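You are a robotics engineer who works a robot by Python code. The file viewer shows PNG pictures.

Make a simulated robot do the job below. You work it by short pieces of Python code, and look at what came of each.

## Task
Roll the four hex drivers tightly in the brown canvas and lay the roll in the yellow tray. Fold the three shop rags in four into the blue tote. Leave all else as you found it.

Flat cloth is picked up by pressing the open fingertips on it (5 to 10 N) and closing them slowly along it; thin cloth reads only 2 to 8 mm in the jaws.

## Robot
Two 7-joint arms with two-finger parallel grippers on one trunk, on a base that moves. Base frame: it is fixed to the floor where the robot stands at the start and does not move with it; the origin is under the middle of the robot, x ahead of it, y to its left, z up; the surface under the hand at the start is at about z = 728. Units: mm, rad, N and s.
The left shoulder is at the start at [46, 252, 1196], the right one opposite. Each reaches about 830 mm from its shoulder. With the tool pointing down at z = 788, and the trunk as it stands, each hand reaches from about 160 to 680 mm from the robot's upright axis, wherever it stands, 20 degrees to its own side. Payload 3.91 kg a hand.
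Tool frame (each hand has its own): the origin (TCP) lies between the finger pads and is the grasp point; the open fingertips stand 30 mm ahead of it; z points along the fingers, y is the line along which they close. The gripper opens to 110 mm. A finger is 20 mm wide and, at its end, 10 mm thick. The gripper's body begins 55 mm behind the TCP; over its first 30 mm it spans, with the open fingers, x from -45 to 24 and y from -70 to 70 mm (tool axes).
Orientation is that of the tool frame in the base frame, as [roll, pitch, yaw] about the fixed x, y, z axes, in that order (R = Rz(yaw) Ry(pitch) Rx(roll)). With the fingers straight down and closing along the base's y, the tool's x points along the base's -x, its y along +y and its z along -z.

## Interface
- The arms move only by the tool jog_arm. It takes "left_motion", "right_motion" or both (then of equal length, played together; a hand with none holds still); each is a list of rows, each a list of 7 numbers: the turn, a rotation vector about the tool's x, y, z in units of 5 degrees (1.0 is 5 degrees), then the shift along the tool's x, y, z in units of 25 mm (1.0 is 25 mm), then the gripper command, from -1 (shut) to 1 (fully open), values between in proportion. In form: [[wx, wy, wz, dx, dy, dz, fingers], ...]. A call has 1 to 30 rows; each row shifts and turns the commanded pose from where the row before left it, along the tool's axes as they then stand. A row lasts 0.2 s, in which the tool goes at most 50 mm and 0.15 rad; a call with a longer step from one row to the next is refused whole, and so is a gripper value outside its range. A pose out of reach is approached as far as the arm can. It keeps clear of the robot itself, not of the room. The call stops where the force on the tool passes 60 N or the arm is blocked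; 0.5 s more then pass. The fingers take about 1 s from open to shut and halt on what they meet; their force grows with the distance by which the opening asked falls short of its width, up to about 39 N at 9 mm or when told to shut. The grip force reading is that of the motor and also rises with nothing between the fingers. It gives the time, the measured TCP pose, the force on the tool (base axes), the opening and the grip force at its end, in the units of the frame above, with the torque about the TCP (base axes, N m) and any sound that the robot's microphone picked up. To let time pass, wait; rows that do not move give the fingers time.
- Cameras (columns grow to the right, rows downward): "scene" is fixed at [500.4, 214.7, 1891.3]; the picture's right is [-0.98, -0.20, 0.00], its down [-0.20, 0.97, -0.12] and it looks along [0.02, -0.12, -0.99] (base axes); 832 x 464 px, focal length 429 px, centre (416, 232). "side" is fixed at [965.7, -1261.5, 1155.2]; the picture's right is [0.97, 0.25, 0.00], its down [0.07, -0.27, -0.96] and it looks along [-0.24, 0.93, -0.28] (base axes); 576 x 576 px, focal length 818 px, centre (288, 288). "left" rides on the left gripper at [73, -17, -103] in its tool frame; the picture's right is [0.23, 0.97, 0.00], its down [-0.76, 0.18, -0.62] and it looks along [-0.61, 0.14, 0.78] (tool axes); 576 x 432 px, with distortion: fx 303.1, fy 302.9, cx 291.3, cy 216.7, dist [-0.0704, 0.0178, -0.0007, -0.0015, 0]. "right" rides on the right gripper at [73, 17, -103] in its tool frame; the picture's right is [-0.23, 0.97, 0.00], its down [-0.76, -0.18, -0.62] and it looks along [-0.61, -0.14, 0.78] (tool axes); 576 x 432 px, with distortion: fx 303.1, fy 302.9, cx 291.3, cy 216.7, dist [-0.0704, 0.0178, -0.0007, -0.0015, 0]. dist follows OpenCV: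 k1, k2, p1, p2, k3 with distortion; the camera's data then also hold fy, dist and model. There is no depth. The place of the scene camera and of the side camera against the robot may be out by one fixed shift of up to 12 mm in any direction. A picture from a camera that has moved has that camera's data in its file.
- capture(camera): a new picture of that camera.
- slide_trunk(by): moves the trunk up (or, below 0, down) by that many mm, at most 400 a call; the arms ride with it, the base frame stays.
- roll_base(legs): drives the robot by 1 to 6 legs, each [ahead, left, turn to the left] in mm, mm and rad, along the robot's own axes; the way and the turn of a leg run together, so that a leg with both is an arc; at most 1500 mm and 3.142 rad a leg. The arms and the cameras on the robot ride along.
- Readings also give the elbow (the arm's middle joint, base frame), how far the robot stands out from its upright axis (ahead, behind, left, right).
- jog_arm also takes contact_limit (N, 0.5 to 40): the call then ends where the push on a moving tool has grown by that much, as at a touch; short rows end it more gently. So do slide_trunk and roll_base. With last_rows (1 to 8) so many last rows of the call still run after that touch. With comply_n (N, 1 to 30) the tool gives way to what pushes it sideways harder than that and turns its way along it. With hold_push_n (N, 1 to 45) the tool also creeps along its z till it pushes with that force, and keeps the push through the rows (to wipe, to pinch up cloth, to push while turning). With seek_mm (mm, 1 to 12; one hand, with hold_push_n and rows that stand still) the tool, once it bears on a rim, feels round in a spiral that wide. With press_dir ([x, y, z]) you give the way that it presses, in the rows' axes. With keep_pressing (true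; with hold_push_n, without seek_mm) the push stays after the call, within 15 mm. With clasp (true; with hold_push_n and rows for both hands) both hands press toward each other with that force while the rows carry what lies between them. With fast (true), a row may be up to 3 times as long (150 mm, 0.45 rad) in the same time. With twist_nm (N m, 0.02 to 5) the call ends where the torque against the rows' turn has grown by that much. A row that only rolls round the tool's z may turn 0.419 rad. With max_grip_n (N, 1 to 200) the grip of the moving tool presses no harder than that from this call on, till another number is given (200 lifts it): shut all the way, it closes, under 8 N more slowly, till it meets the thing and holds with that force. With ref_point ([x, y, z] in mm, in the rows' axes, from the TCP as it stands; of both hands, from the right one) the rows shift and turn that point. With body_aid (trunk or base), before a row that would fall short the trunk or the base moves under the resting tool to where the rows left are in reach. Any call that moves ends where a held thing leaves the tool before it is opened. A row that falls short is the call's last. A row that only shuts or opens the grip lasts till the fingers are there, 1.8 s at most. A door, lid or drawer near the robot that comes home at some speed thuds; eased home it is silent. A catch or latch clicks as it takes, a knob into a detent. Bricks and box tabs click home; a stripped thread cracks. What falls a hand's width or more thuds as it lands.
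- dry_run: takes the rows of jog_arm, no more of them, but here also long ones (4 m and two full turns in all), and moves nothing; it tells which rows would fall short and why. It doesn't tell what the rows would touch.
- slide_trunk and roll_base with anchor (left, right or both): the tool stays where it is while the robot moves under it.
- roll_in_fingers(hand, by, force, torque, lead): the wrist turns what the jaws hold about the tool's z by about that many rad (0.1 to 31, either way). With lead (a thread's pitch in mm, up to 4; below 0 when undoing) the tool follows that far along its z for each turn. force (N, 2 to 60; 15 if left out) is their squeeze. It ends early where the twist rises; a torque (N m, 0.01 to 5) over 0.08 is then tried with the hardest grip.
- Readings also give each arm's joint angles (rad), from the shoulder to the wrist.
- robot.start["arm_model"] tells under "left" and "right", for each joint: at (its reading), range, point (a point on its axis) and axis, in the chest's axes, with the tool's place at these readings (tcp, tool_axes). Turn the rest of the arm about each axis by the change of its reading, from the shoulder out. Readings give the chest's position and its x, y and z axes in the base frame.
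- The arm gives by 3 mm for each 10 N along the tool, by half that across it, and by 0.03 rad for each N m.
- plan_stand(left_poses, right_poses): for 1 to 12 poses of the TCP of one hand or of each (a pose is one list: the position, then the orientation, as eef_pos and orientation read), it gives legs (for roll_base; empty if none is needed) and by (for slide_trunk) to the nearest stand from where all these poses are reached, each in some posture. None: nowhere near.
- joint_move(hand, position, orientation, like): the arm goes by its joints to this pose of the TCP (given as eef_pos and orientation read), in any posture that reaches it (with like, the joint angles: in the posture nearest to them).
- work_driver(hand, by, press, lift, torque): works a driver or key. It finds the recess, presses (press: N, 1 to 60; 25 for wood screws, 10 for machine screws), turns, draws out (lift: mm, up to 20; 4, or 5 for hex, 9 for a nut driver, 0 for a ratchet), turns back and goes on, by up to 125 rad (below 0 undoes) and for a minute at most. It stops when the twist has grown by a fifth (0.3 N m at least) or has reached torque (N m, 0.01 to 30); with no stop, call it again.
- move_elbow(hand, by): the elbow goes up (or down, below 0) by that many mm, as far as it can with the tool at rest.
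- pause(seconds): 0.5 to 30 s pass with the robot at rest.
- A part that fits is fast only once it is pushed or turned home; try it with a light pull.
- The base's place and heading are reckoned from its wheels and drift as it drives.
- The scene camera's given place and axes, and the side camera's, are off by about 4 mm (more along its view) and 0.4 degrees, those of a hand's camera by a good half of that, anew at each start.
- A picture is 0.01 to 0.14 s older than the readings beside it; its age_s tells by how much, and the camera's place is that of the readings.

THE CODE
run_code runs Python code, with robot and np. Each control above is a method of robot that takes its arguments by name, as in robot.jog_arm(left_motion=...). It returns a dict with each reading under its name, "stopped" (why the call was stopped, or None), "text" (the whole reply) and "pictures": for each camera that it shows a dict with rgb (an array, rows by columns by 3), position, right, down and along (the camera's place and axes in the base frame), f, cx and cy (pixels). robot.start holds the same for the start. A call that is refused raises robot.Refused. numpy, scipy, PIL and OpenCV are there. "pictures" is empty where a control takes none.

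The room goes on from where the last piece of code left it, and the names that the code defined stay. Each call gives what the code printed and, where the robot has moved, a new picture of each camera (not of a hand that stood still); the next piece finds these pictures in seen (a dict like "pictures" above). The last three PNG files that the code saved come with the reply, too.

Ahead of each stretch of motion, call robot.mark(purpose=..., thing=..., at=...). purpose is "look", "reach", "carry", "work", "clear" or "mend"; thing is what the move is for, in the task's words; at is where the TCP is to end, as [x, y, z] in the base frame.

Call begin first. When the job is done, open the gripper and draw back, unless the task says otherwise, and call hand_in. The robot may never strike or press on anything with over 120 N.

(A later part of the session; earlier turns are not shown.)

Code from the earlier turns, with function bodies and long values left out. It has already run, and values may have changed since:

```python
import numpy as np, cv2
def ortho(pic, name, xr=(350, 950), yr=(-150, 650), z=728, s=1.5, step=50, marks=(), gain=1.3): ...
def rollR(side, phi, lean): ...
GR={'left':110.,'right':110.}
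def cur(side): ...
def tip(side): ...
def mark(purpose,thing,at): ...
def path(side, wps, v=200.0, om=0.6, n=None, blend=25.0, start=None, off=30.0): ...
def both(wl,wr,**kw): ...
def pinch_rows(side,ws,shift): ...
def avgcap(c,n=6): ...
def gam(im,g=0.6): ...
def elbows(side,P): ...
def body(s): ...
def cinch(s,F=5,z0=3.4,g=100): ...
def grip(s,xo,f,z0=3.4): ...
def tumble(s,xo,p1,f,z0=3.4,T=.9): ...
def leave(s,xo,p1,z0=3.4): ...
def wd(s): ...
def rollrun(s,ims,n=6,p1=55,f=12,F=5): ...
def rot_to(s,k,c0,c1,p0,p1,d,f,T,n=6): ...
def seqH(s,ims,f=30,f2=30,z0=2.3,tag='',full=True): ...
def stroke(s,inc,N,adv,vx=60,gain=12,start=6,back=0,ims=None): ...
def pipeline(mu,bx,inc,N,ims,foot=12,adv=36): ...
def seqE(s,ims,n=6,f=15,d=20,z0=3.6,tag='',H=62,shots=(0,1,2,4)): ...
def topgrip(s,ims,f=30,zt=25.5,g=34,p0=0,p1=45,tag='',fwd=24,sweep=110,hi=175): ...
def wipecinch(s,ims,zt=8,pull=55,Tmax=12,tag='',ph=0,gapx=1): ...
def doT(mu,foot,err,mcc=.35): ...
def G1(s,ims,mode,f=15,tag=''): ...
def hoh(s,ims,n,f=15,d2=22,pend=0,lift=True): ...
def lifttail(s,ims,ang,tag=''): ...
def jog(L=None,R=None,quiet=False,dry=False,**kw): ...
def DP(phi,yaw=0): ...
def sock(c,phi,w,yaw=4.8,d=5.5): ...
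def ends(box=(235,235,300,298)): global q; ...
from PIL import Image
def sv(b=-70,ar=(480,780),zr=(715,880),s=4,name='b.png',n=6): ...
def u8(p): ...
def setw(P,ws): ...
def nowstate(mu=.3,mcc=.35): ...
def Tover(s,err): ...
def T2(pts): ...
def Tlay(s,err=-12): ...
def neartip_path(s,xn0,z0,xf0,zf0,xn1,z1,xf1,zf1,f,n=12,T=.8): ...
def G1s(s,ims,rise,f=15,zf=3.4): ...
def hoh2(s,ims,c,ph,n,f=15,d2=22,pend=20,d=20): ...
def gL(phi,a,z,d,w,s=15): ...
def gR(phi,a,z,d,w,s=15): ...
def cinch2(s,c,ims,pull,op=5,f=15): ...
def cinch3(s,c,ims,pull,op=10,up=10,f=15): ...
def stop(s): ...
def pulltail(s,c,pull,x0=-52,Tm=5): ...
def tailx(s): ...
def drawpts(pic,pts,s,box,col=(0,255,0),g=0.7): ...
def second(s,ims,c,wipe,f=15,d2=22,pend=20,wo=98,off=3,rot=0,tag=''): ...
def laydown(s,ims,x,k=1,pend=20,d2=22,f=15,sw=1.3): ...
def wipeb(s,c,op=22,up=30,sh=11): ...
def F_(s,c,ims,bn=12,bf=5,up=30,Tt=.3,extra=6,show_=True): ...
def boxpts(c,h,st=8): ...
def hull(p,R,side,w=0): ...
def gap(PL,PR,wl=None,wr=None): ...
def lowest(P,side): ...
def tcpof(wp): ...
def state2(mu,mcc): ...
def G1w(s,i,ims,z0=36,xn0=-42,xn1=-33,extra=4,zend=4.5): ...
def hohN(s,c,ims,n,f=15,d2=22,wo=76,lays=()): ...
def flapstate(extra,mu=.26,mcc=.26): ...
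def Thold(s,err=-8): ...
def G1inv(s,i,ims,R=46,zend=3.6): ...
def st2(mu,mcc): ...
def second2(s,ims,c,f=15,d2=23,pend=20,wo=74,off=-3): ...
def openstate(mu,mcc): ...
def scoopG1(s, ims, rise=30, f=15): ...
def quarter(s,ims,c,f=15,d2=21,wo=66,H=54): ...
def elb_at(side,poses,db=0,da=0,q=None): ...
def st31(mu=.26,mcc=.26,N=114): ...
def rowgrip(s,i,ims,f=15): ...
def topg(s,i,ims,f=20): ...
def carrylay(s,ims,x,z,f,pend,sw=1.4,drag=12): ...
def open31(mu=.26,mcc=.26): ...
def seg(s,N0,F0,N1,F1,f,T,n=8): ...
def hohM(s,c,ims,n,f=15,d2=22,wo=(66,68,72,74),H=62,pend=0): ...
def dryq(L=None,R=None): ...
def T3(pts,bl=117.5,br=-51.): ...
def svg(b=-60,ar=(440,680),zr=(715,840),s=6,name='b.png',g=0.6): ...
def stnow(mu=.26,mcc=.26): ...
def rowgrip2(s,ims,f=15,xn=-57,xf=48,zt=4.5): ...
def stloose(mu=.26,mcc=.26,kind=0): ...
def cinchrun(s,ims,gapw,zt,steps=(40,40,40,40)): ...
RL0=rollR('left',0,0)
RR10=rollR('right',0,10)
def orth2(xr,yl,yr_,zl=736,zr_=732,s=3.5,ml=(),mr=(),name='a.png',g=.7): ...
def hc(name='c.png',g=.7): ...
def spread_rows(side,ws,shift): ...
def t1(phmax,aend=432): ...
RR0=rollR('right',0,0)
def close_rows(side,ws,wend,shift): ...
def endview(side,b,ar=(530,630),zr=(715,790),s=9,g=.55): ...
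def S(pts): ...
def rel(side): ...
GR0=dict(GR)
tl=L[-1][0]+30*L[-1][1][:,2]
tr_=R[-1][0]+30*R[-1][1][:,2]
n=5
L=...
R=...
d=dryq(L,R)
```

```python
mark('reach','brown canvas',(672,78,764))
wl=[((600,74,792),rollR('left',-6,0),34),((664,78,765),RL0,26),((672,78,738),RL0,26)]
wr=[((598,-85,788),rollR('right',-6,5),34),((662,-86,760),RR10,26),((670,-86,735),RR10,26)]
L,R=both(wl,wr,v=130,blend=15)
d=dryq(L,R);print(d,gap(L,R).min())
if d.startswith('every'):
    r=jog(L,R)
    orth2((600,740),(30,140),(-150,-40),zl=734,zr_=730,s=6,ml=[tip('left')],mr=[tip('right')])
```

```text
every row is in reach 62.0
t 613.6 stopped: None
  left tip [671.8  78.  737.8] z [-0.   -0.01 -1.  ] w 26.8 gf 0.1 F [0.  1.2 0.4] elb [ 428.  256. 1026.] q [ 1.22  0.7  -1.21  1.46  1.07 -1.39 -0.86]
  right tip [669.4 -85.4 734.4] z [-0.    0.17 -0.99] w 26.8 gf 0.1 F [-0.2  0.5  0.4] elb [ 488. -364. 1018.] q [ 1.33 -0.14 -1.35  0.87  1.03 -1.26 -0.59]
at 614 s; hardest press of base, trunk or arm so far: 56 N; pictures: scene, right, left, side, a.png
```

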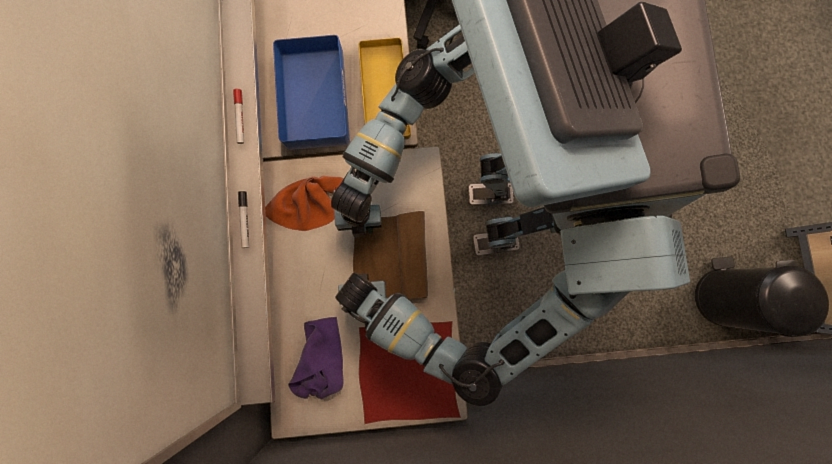

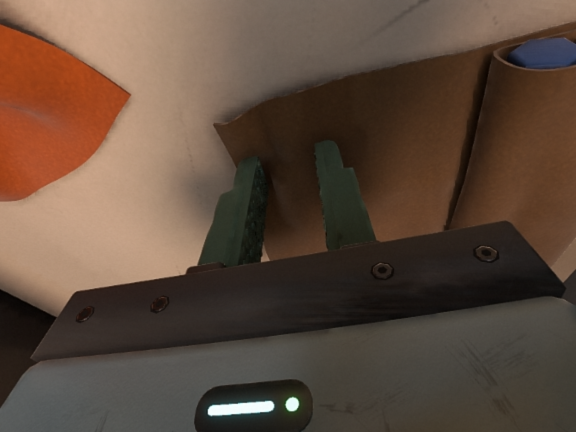

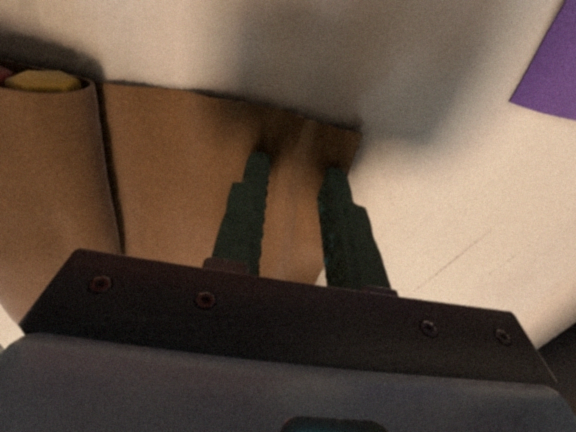

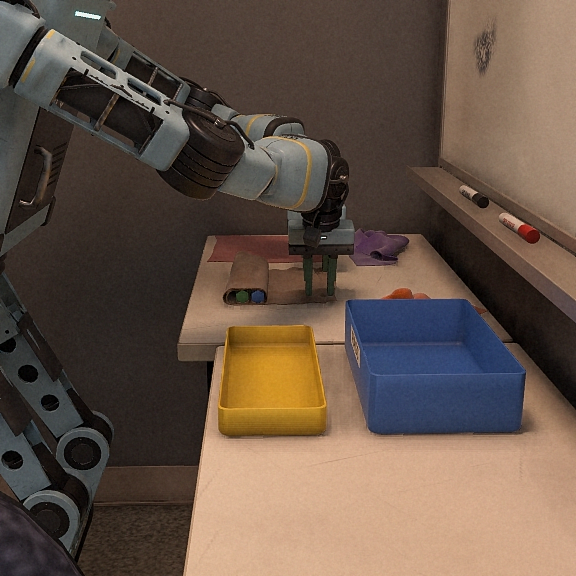

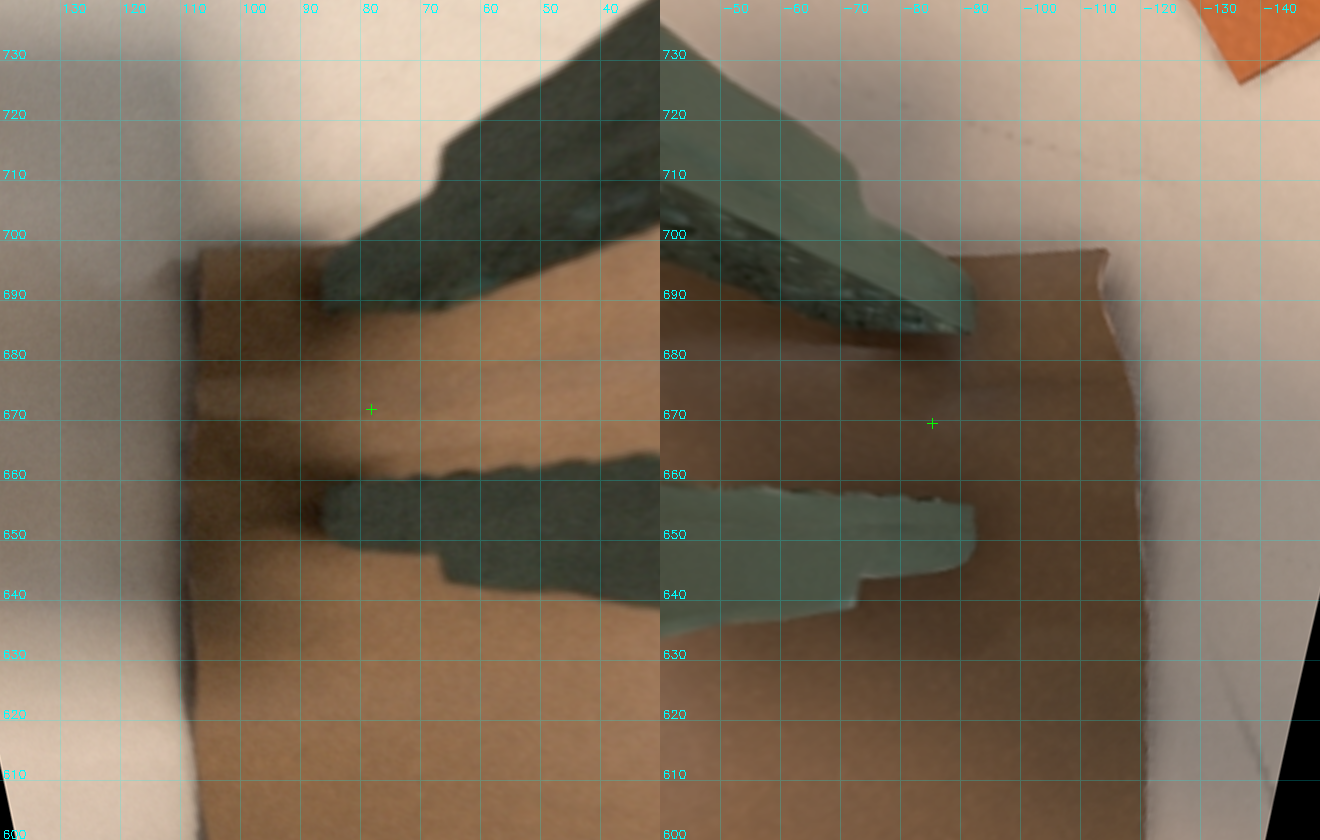

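```python
mark('work','brown canvas',(660,78,763))
L=pinch_rows('left',[26,26,22,18,14,0,0],(-11,0,0));R=pinch_rows('right',[26,26,22,18,14,0,0],(-11,0,0))
r=jog(L,R,hold_push_n=6,max_grip_n=200)
svg(-120,(470,720),(710,830),6)
Image.fromarray(np.hstack([endview('left',106,ar=(500,700),zr=(715,790),s=4),endview('right',-120,ar=(500,700),zr=(715,790),s=4)])).save('a.png');hc()
```

```text
t 615.2 stopped: None
  left tip [662.5  77.8 732.9] z [ 0.01 -0.   -1.  ] w 1.8 gf 39.0 F [1.8 0.9 5.7] elb [ 422.  261. 1023.] q [ 1.2   0.72 -1.22  1.5   1.04 -1.38 -0.83]
  right tip [659.5 -83.5 727.9] z [-0.    0.18 -0.98] w 1.8 gf 39.0 F [2.1 0.5 7.1] elb [ 485. -367. 1012.] q [ 1.31 -0.13 -1.36  0.9   1.01 -1.26 -0.56]
at 615 s; hardest press of base, trunk or arm so far: 56 N; pictures: scene, right, left, side, b.png, a.png, c.png
```

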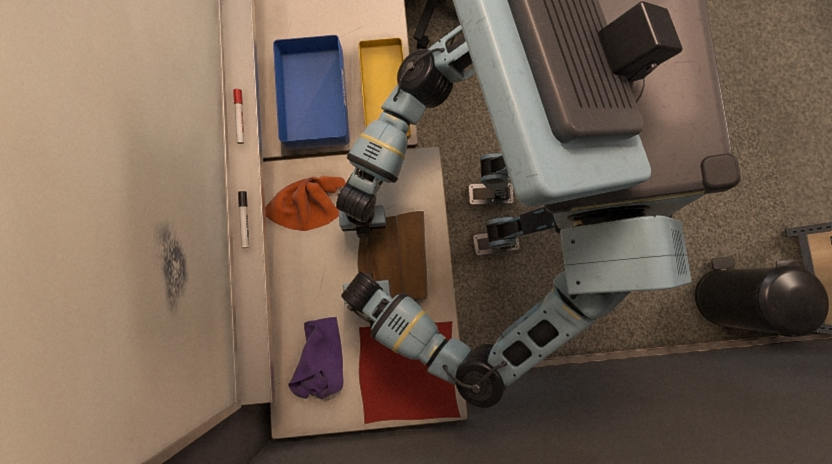

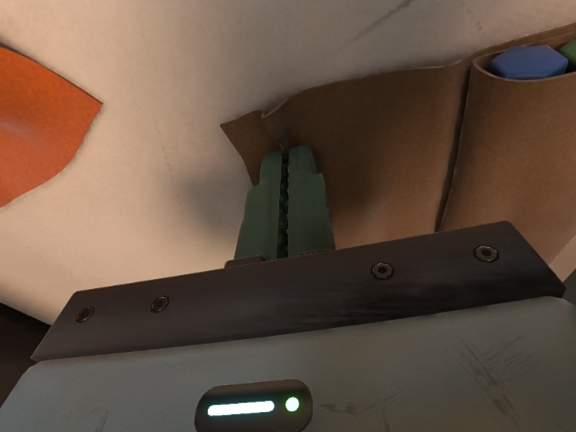

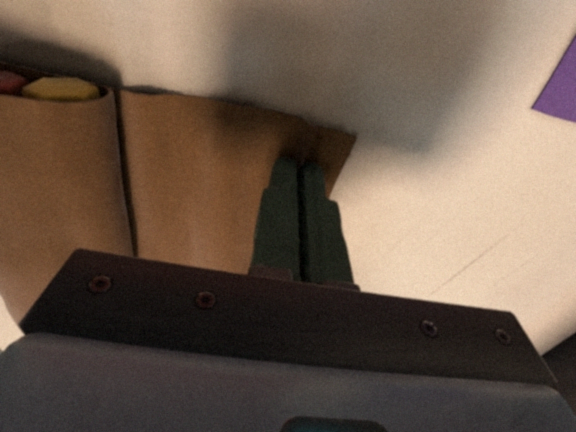

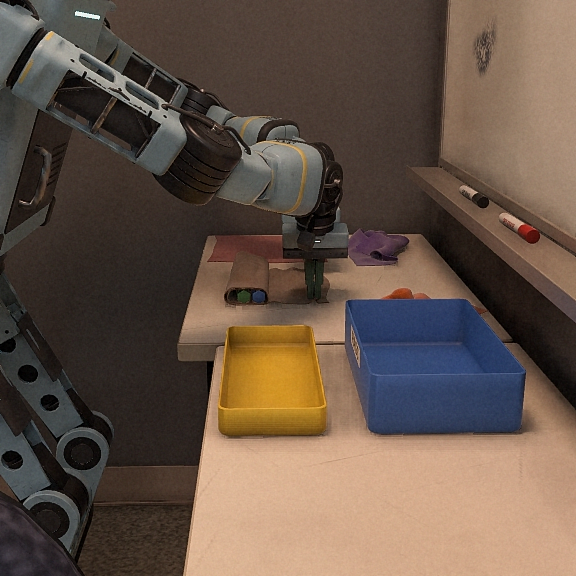

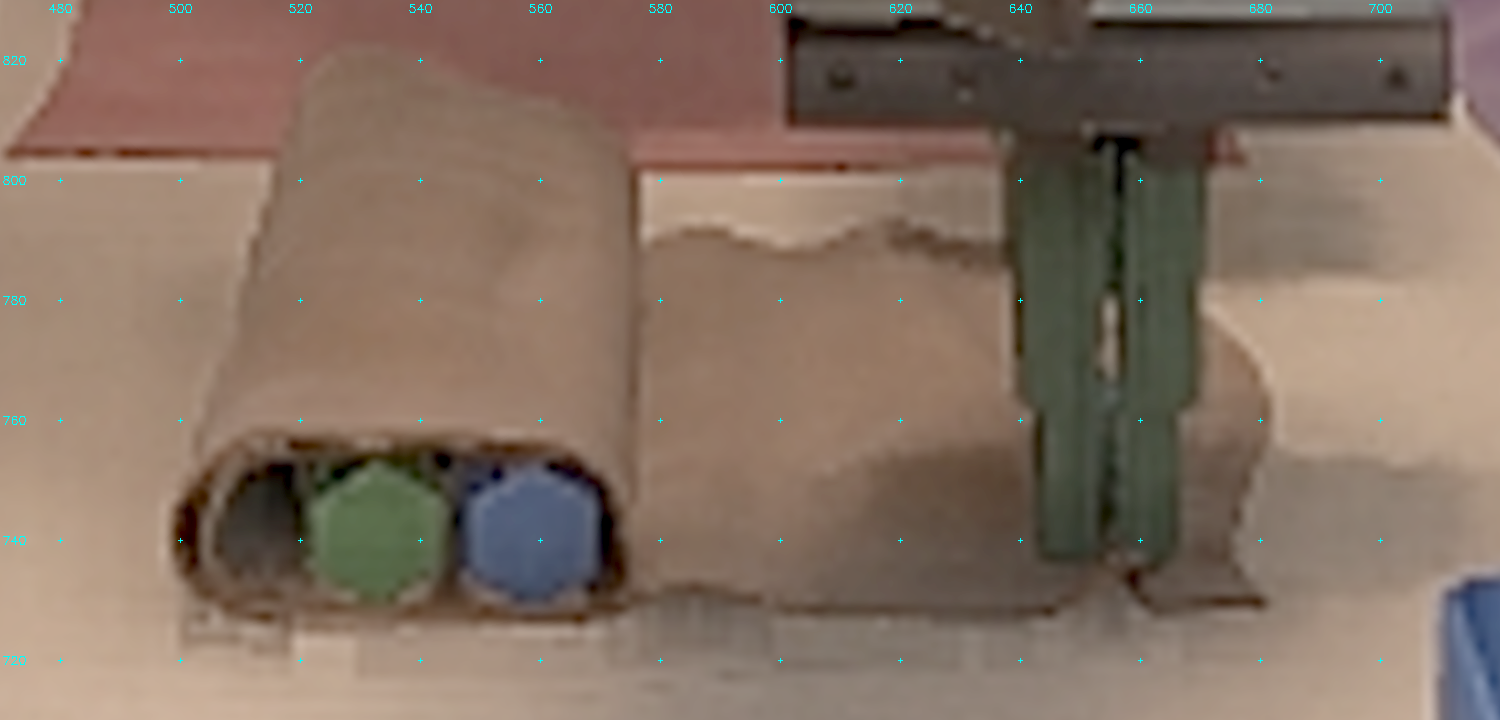

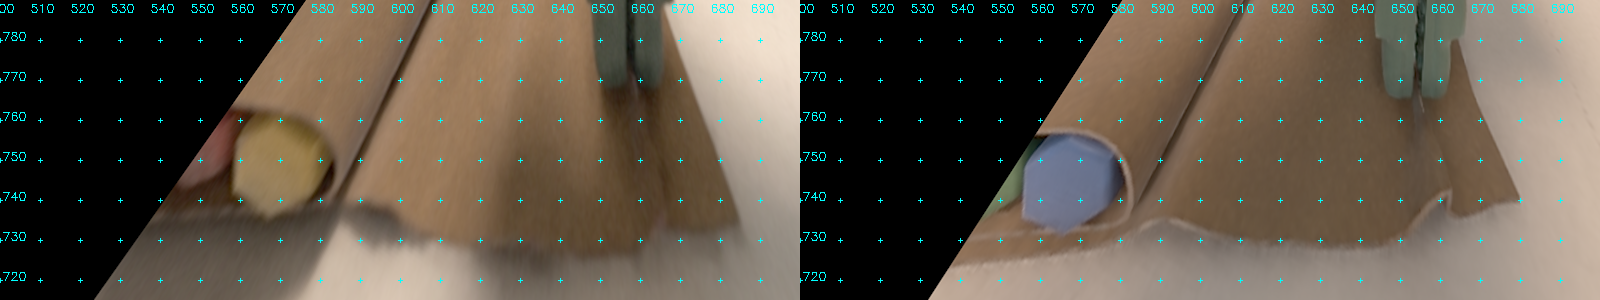

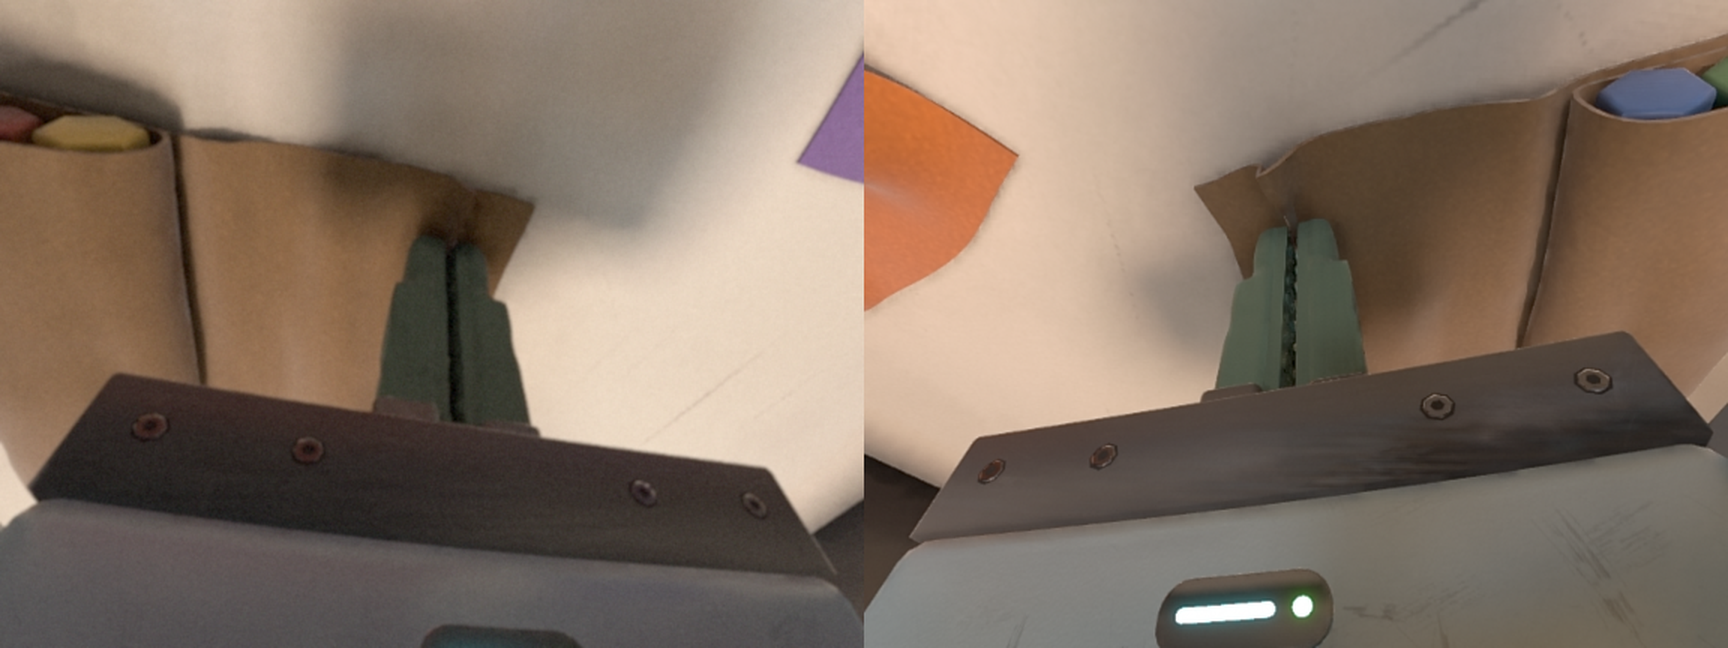

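```python
def inv(C,Lg,r_,ths):
    out=[]
    for th in np.radians(ths):
        l=Lg-r_*th;out.append((C[0]+r_*np.sin(th)+l*np.cos(th),C[1]-r_*np.cos(th)+l*np.sin(th)))
    return out
ths=[14,35,60,85,110,132,152,168]
pl=inv((568,747),96,15.5,ths);pr=inv((563,741.5),97,15.5,ths);print(np.round(pl),np.round(pr))
wl=[((a,77.8,z),RL0,0) for a,z in pl];wr=[((a,-83.8,z),rollR('right',0,10*max(0,1-i/4)),0) for i,(a,z) in enumerate(pr)]
mark('work','brown canvas',(520,78,802))
L,R=both(wl,wr,v=85,blend=6)
d=dryq(L,R);print(d,gap(L,R).min(),elbows('left',L)[:,1].max())
if d.startswith('every'):
    r=jog(L,R)
    svg(-120,(450,650),(710,810),7)
    Image.fromarray(np.hstack([endview('left',106,ar=(480,600),zr=(715,800),s=7),endview('right',-120,ar=(480,600),zr=(715,800),s=7)])).save('a.png');hc()
```

```text
[[661. 754.]
 [648. 784.]
 [621. 808.]
 [590. 818.]
 [560. 815.]
 [539. 802.]
 [527. 786.]
 [522. 773.]] [[657. 749.]
 [644. 779.]
 [617. 804.]
 [585. 814.]
 [555. 810.]
 [534. 797.]
 [521. 781.]
 [516. 767.]]
every row is in reach 72.0 329.6081289659444
t 618.3 stopped: None
  left tip [520.3  78.7 770.5] z [-0.01  0.   -1.  ] w 1.8 gf 39.1 F [0.4 0.9 0.1] elb [ 349.  328. 1045.] q [ 1.03  1.   -1.21  2.1   0.98 -1.45 -0.52]
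  right tip [515.1 -84.2 764.7] z [ 0. -0. -1.] w 1.8 gf 39.2 F [0.1 0.7 0.5] elb [ 475. -390.  992.] q [ 1.25 -0.06 -1.51  1.49  0.9  -1.61 -0.06]
at 618 s; hardest press of base, trunk or arm so far: 56 N; pictures: scene, right, left, side, b.png, a.png, c.png
```

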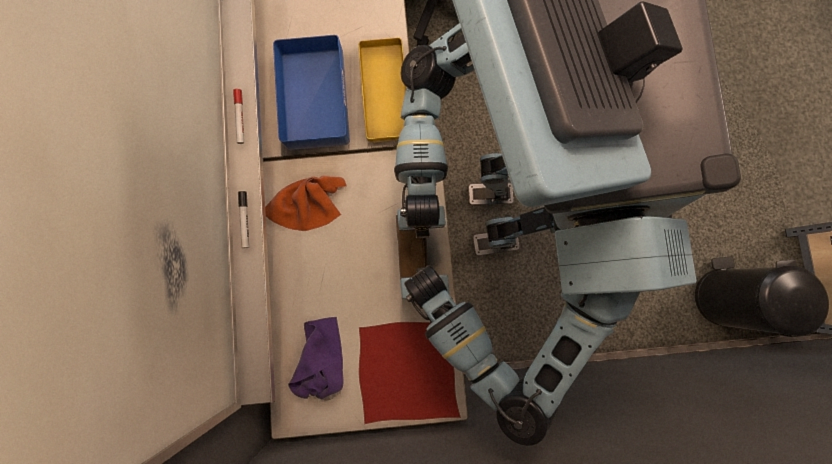

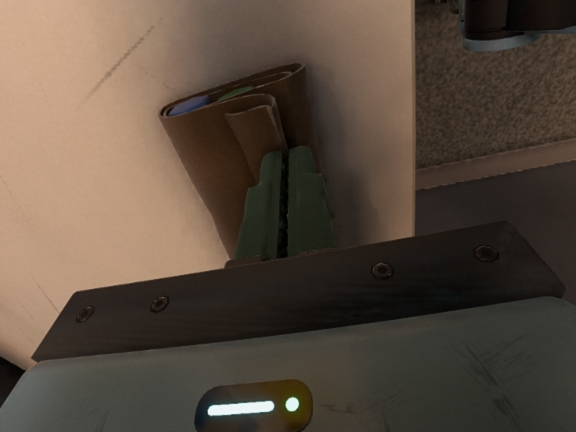

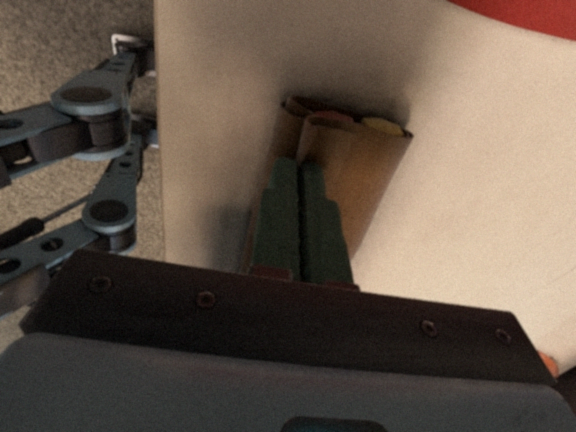

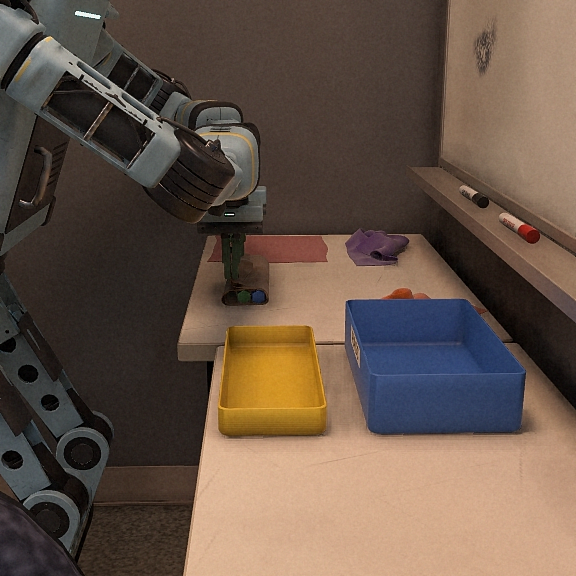

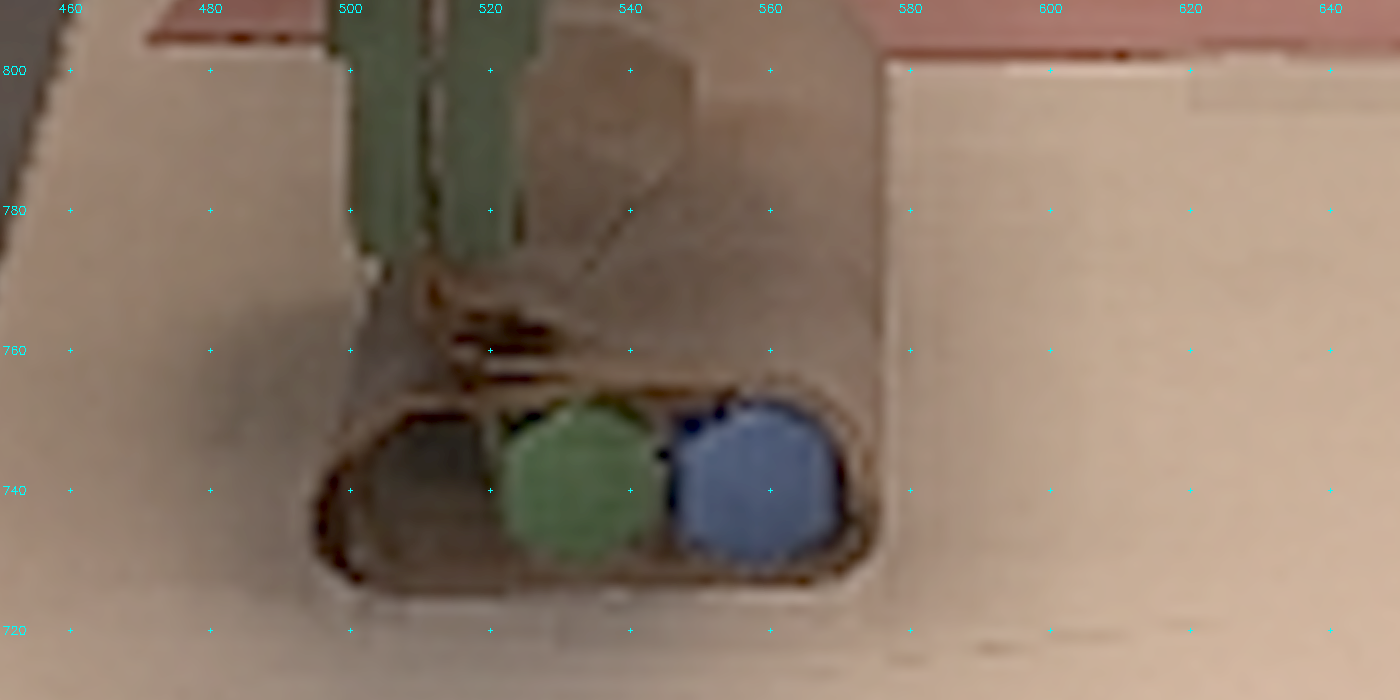

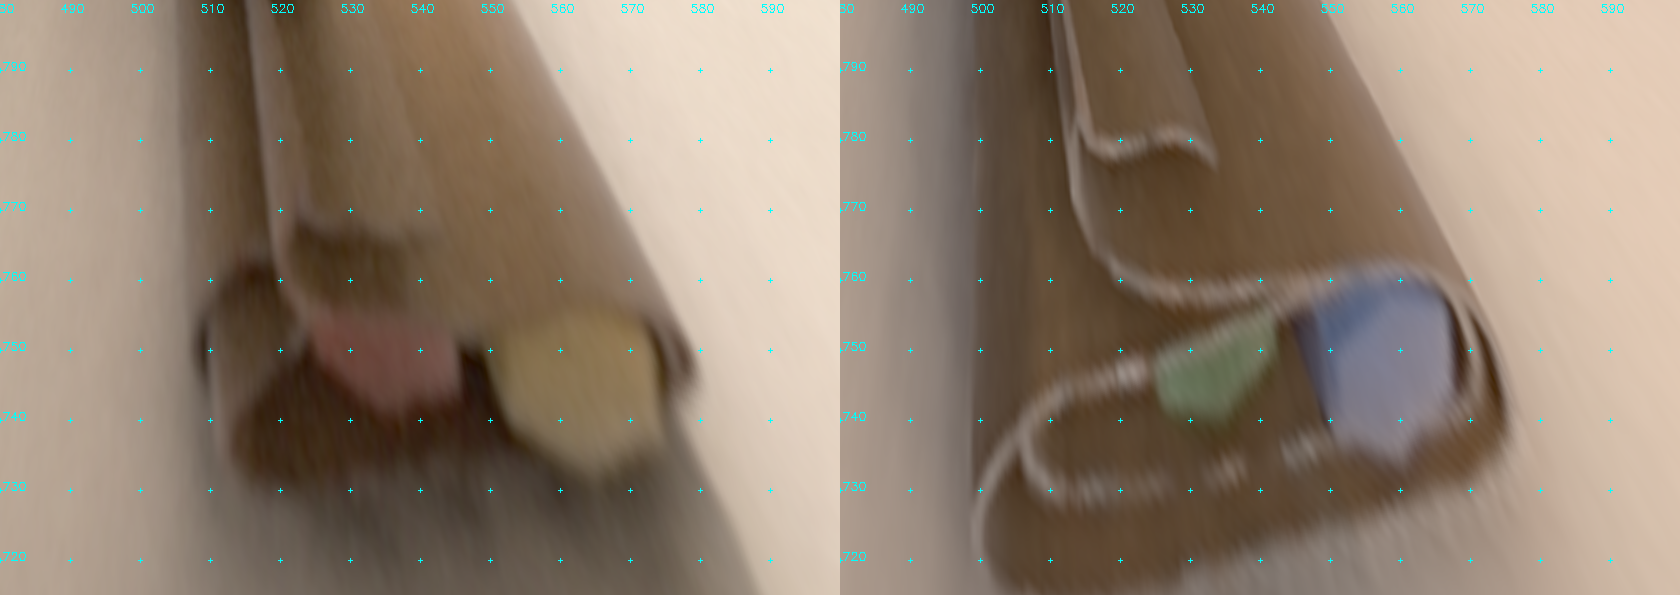

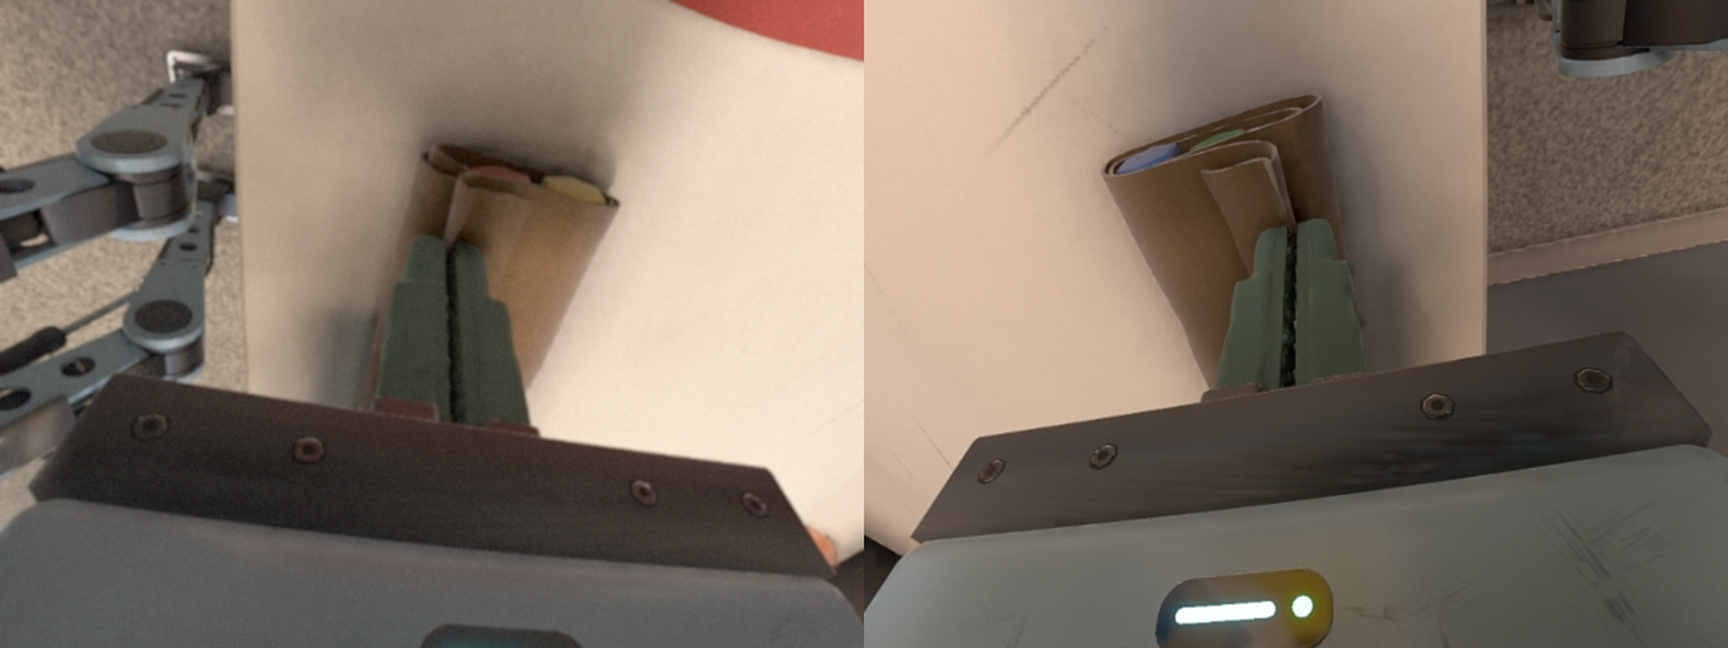

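```python
mark('clear','brown canvas',(545,70,825))
tl=tip('left');tr_=tip('right')
def opn(side,ws,sh):
    p,Rm=cur(side);return [(p+np.array(sh,float)*w/ws[-1],Rm,w) for w in ws]
L=opn('left',[12,24,30],(-13,0,4));R=opn('right',[12,24,30],(-13,0,4))
GR0=dict(GR);GR['left']=30;GR['right']=30
L+=path('left',[((515,76,795),RL0,50),((545,70,797),RL0,84)],n=5,start=L[-1][:2],blend=8)
R+=path('right',[((510,-84,790),RR0,50),((541,-84,792),RR0,84)],n=5,start=R[-1][:2],blend=8)
GR.update(GR0)
d=dryq(L,R);print(d,elbows('left',L)[:,1].max())
if d.startswith('every'):
    r=jog(L,R)
    svg(-120,(450,650),(710,810),7)
    orth2((460,610),(30,150),(-160,-40),zl=746,zr_=741,s=6,ml=[tip('left')],mr=[tip('right')]);hc()
```

```text
every row is in reach 333.4722364134188
t 620.3 stopped: None
  left tip [544.8  69.2 797.1] z [-0.01  0.   -1.  ] w 83.7 gf 0.2 F [0.5 1.1 0. ] elb [ 370.  319. 1050.] q [ 1.12  0.96 -1.2   2.08  1.04 -1.52 -0.53]
  right tip [540.4 -84.4 791.8] z [-0.01 -0.   -1.  ] w 83.7 gf 0.1 F [0.  0.4 0.4] elb [ 486. -388. 1008.] q [ 1.3  -0.07 -1.45  1.46  0.94 -1.65 -0.11]
at 620 s; hardest press of base, trunk or arm so far: 56 N; pictures: scene, right, left, side, b.png, a.png, c.png
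```

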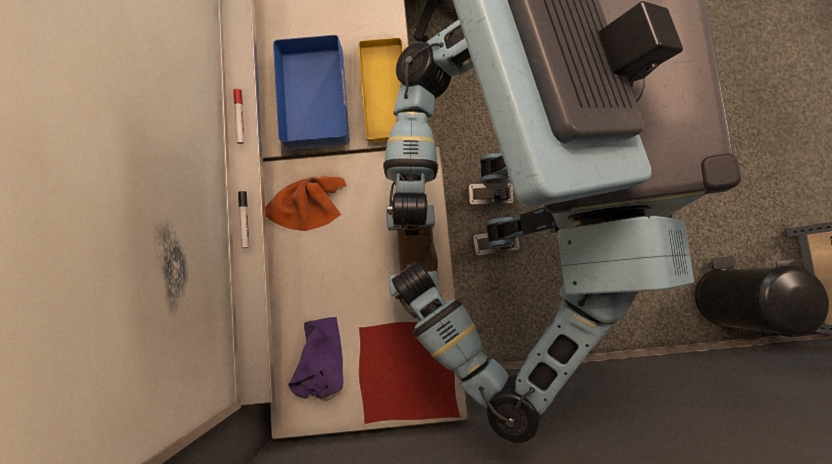

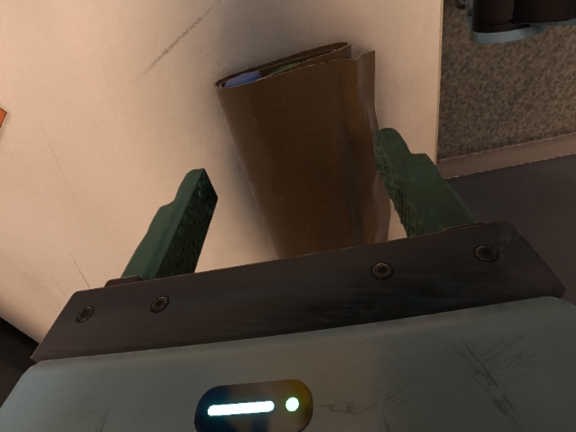

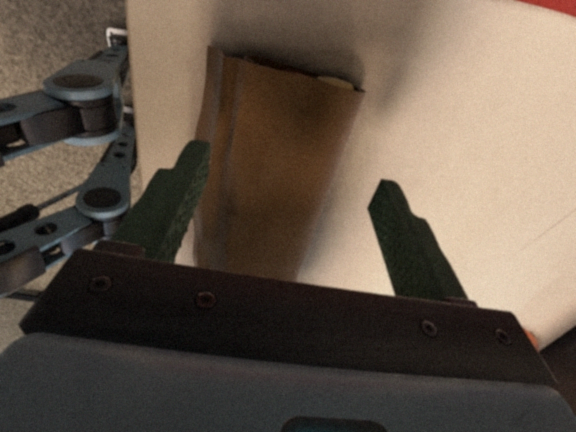

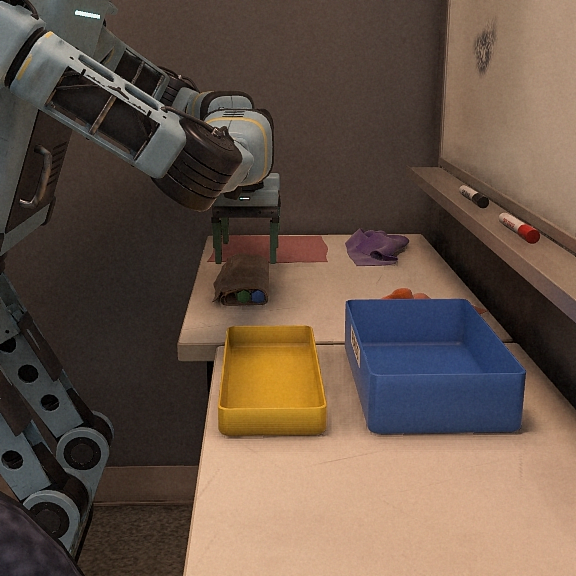

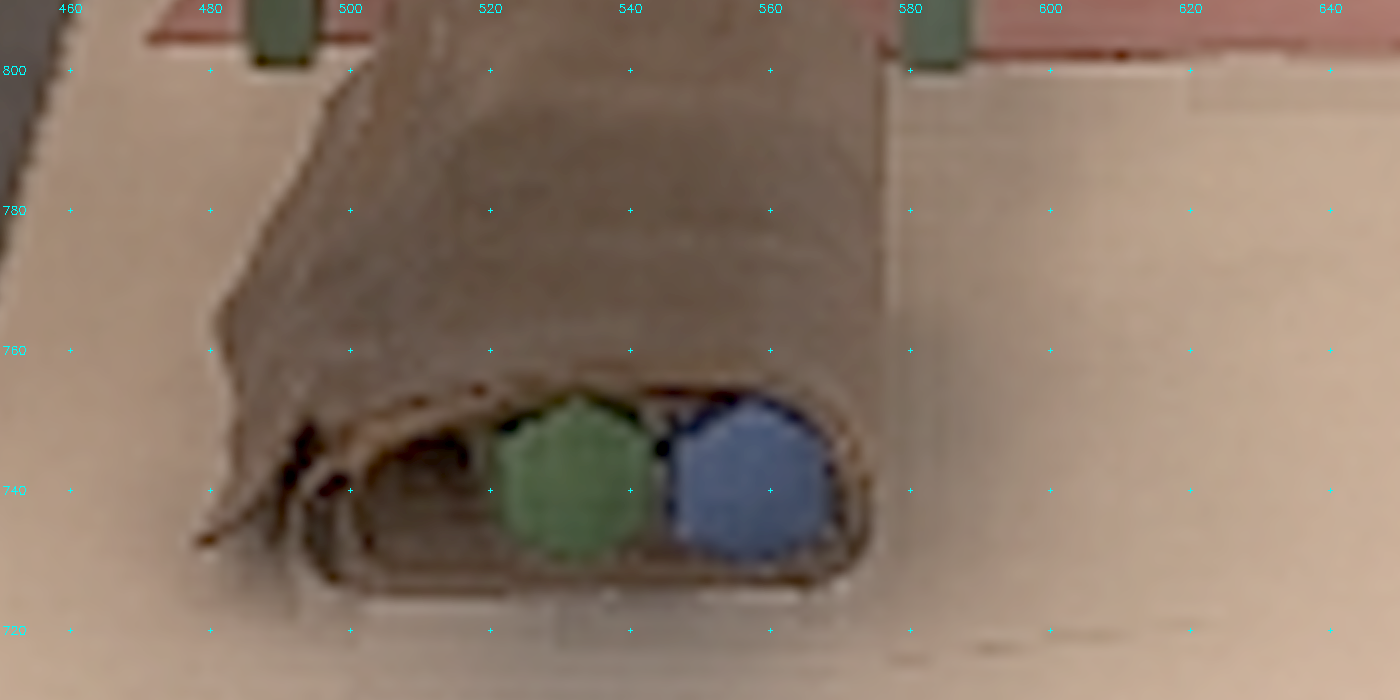

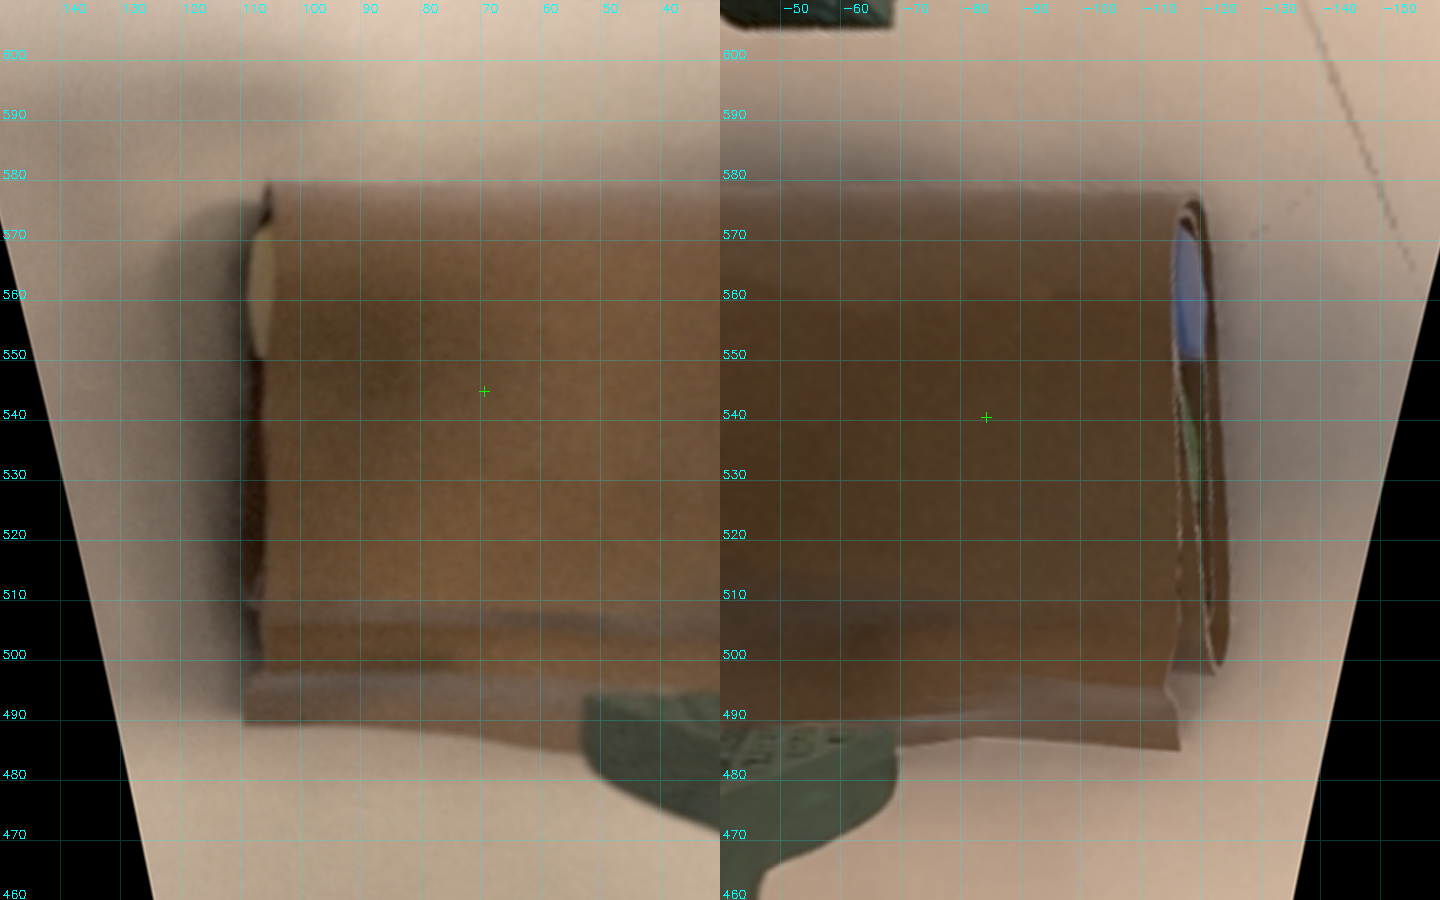

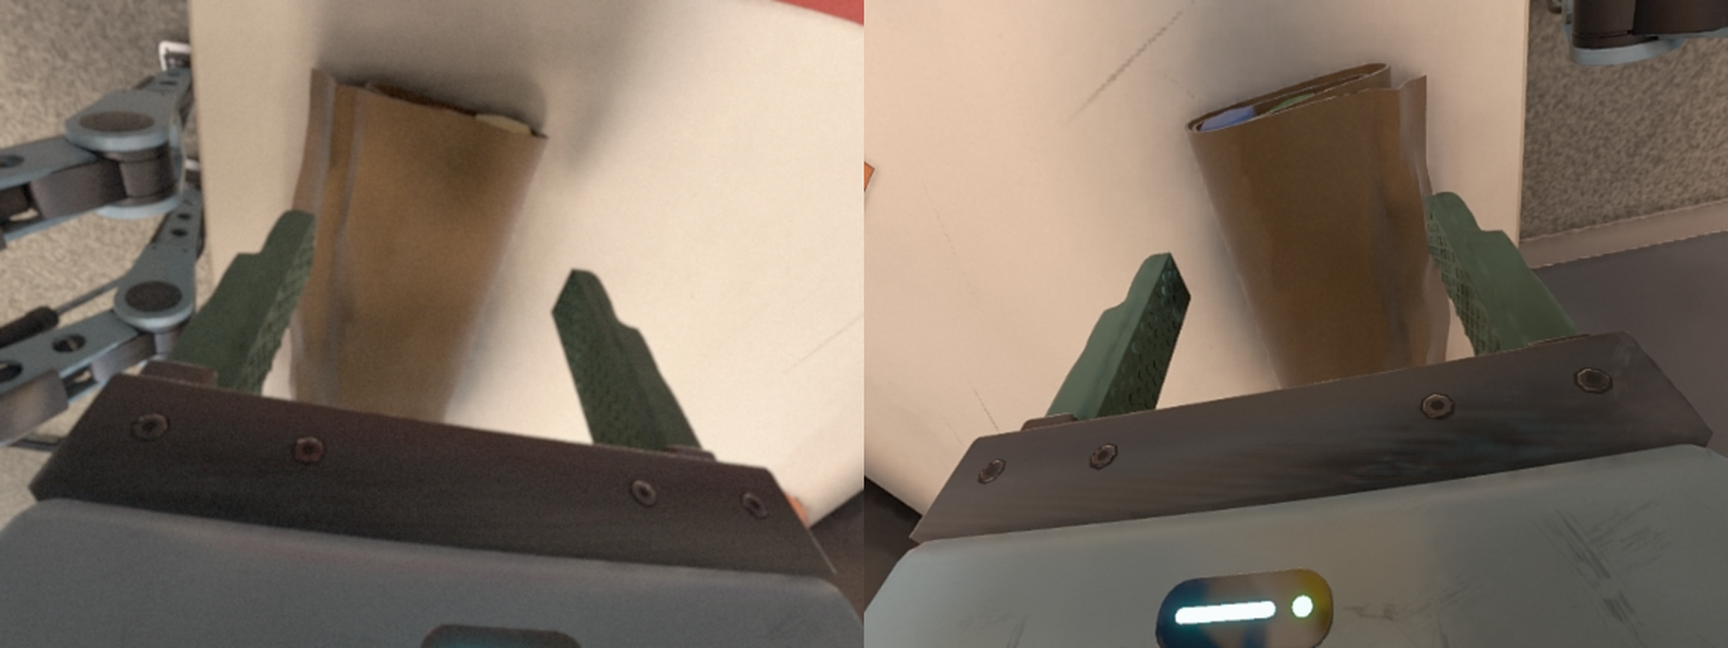

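```python
def nf(side,a,b,z,w,ph):
    # near finger's inner tip corner at (a,z)
    t=np.radians(ph);u=np.array([np.cos(t),0,-np.sin(t)])
    return (np.array([a,b,z])+u*w/2,rollR(side,ph,0),w)
mark('reach','hex drivers in brown canvas',(551,66,773))
L,R=both([nf('left',516,66,785,74,-4),nf('left',517.5,66,766,72,-5)],[nf('right',518,-84,780,74,-4),nf('right',519.7,-84,760,72,-5)],v=70,blend=6)
d=dryq(L,R);print(d,elbows('left',L)[:,1].max())
r=jog(L,R,quiet=True)
L,R=both([nf('left',517.5,66,740.3,72,-5)],[nf('right',519.7,-84,734.3,72,-5)],v=25)
r=jog(L,R,contact_limit=6)
svg(-120,(450,650),(710,810),7)
Image.fromarray(np.hstack([endview('left',107,ar=(480,600),zr=(715,800),s=7),endview('right',-119,ar=(480,600),zr=(715,800),s=7)])).save('a.png');hc()
```

```text
every row is in reach 319.76931658268103
t 623.4 stopped: None
  left tip [552.9  65.5 744. ] z [ 0.08  0.   -1.  ] w 73.6 gf 0.1 F [0.2 0.3 3.3] elb [ 361.  311. 1028.] q [ 1.03  0.92 -1.24  2.    0.86 -1.38 -0.52]
  right tip [555.1 -83.6 739. ] z [ 0.09 -0.   -1.  ] w 71.0 gf 0.4 F [-1.6  0.2  4. ] elb [ 475. -384.  995.] q [ 1.26 -0.08 -1.54  1.35  0.83 -1.5  -0.11]
at 623 s; hardest press of base, trunk or arm so far: 56 N; pictures: scene, right, left, side, b.png, a.png, c.png
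```

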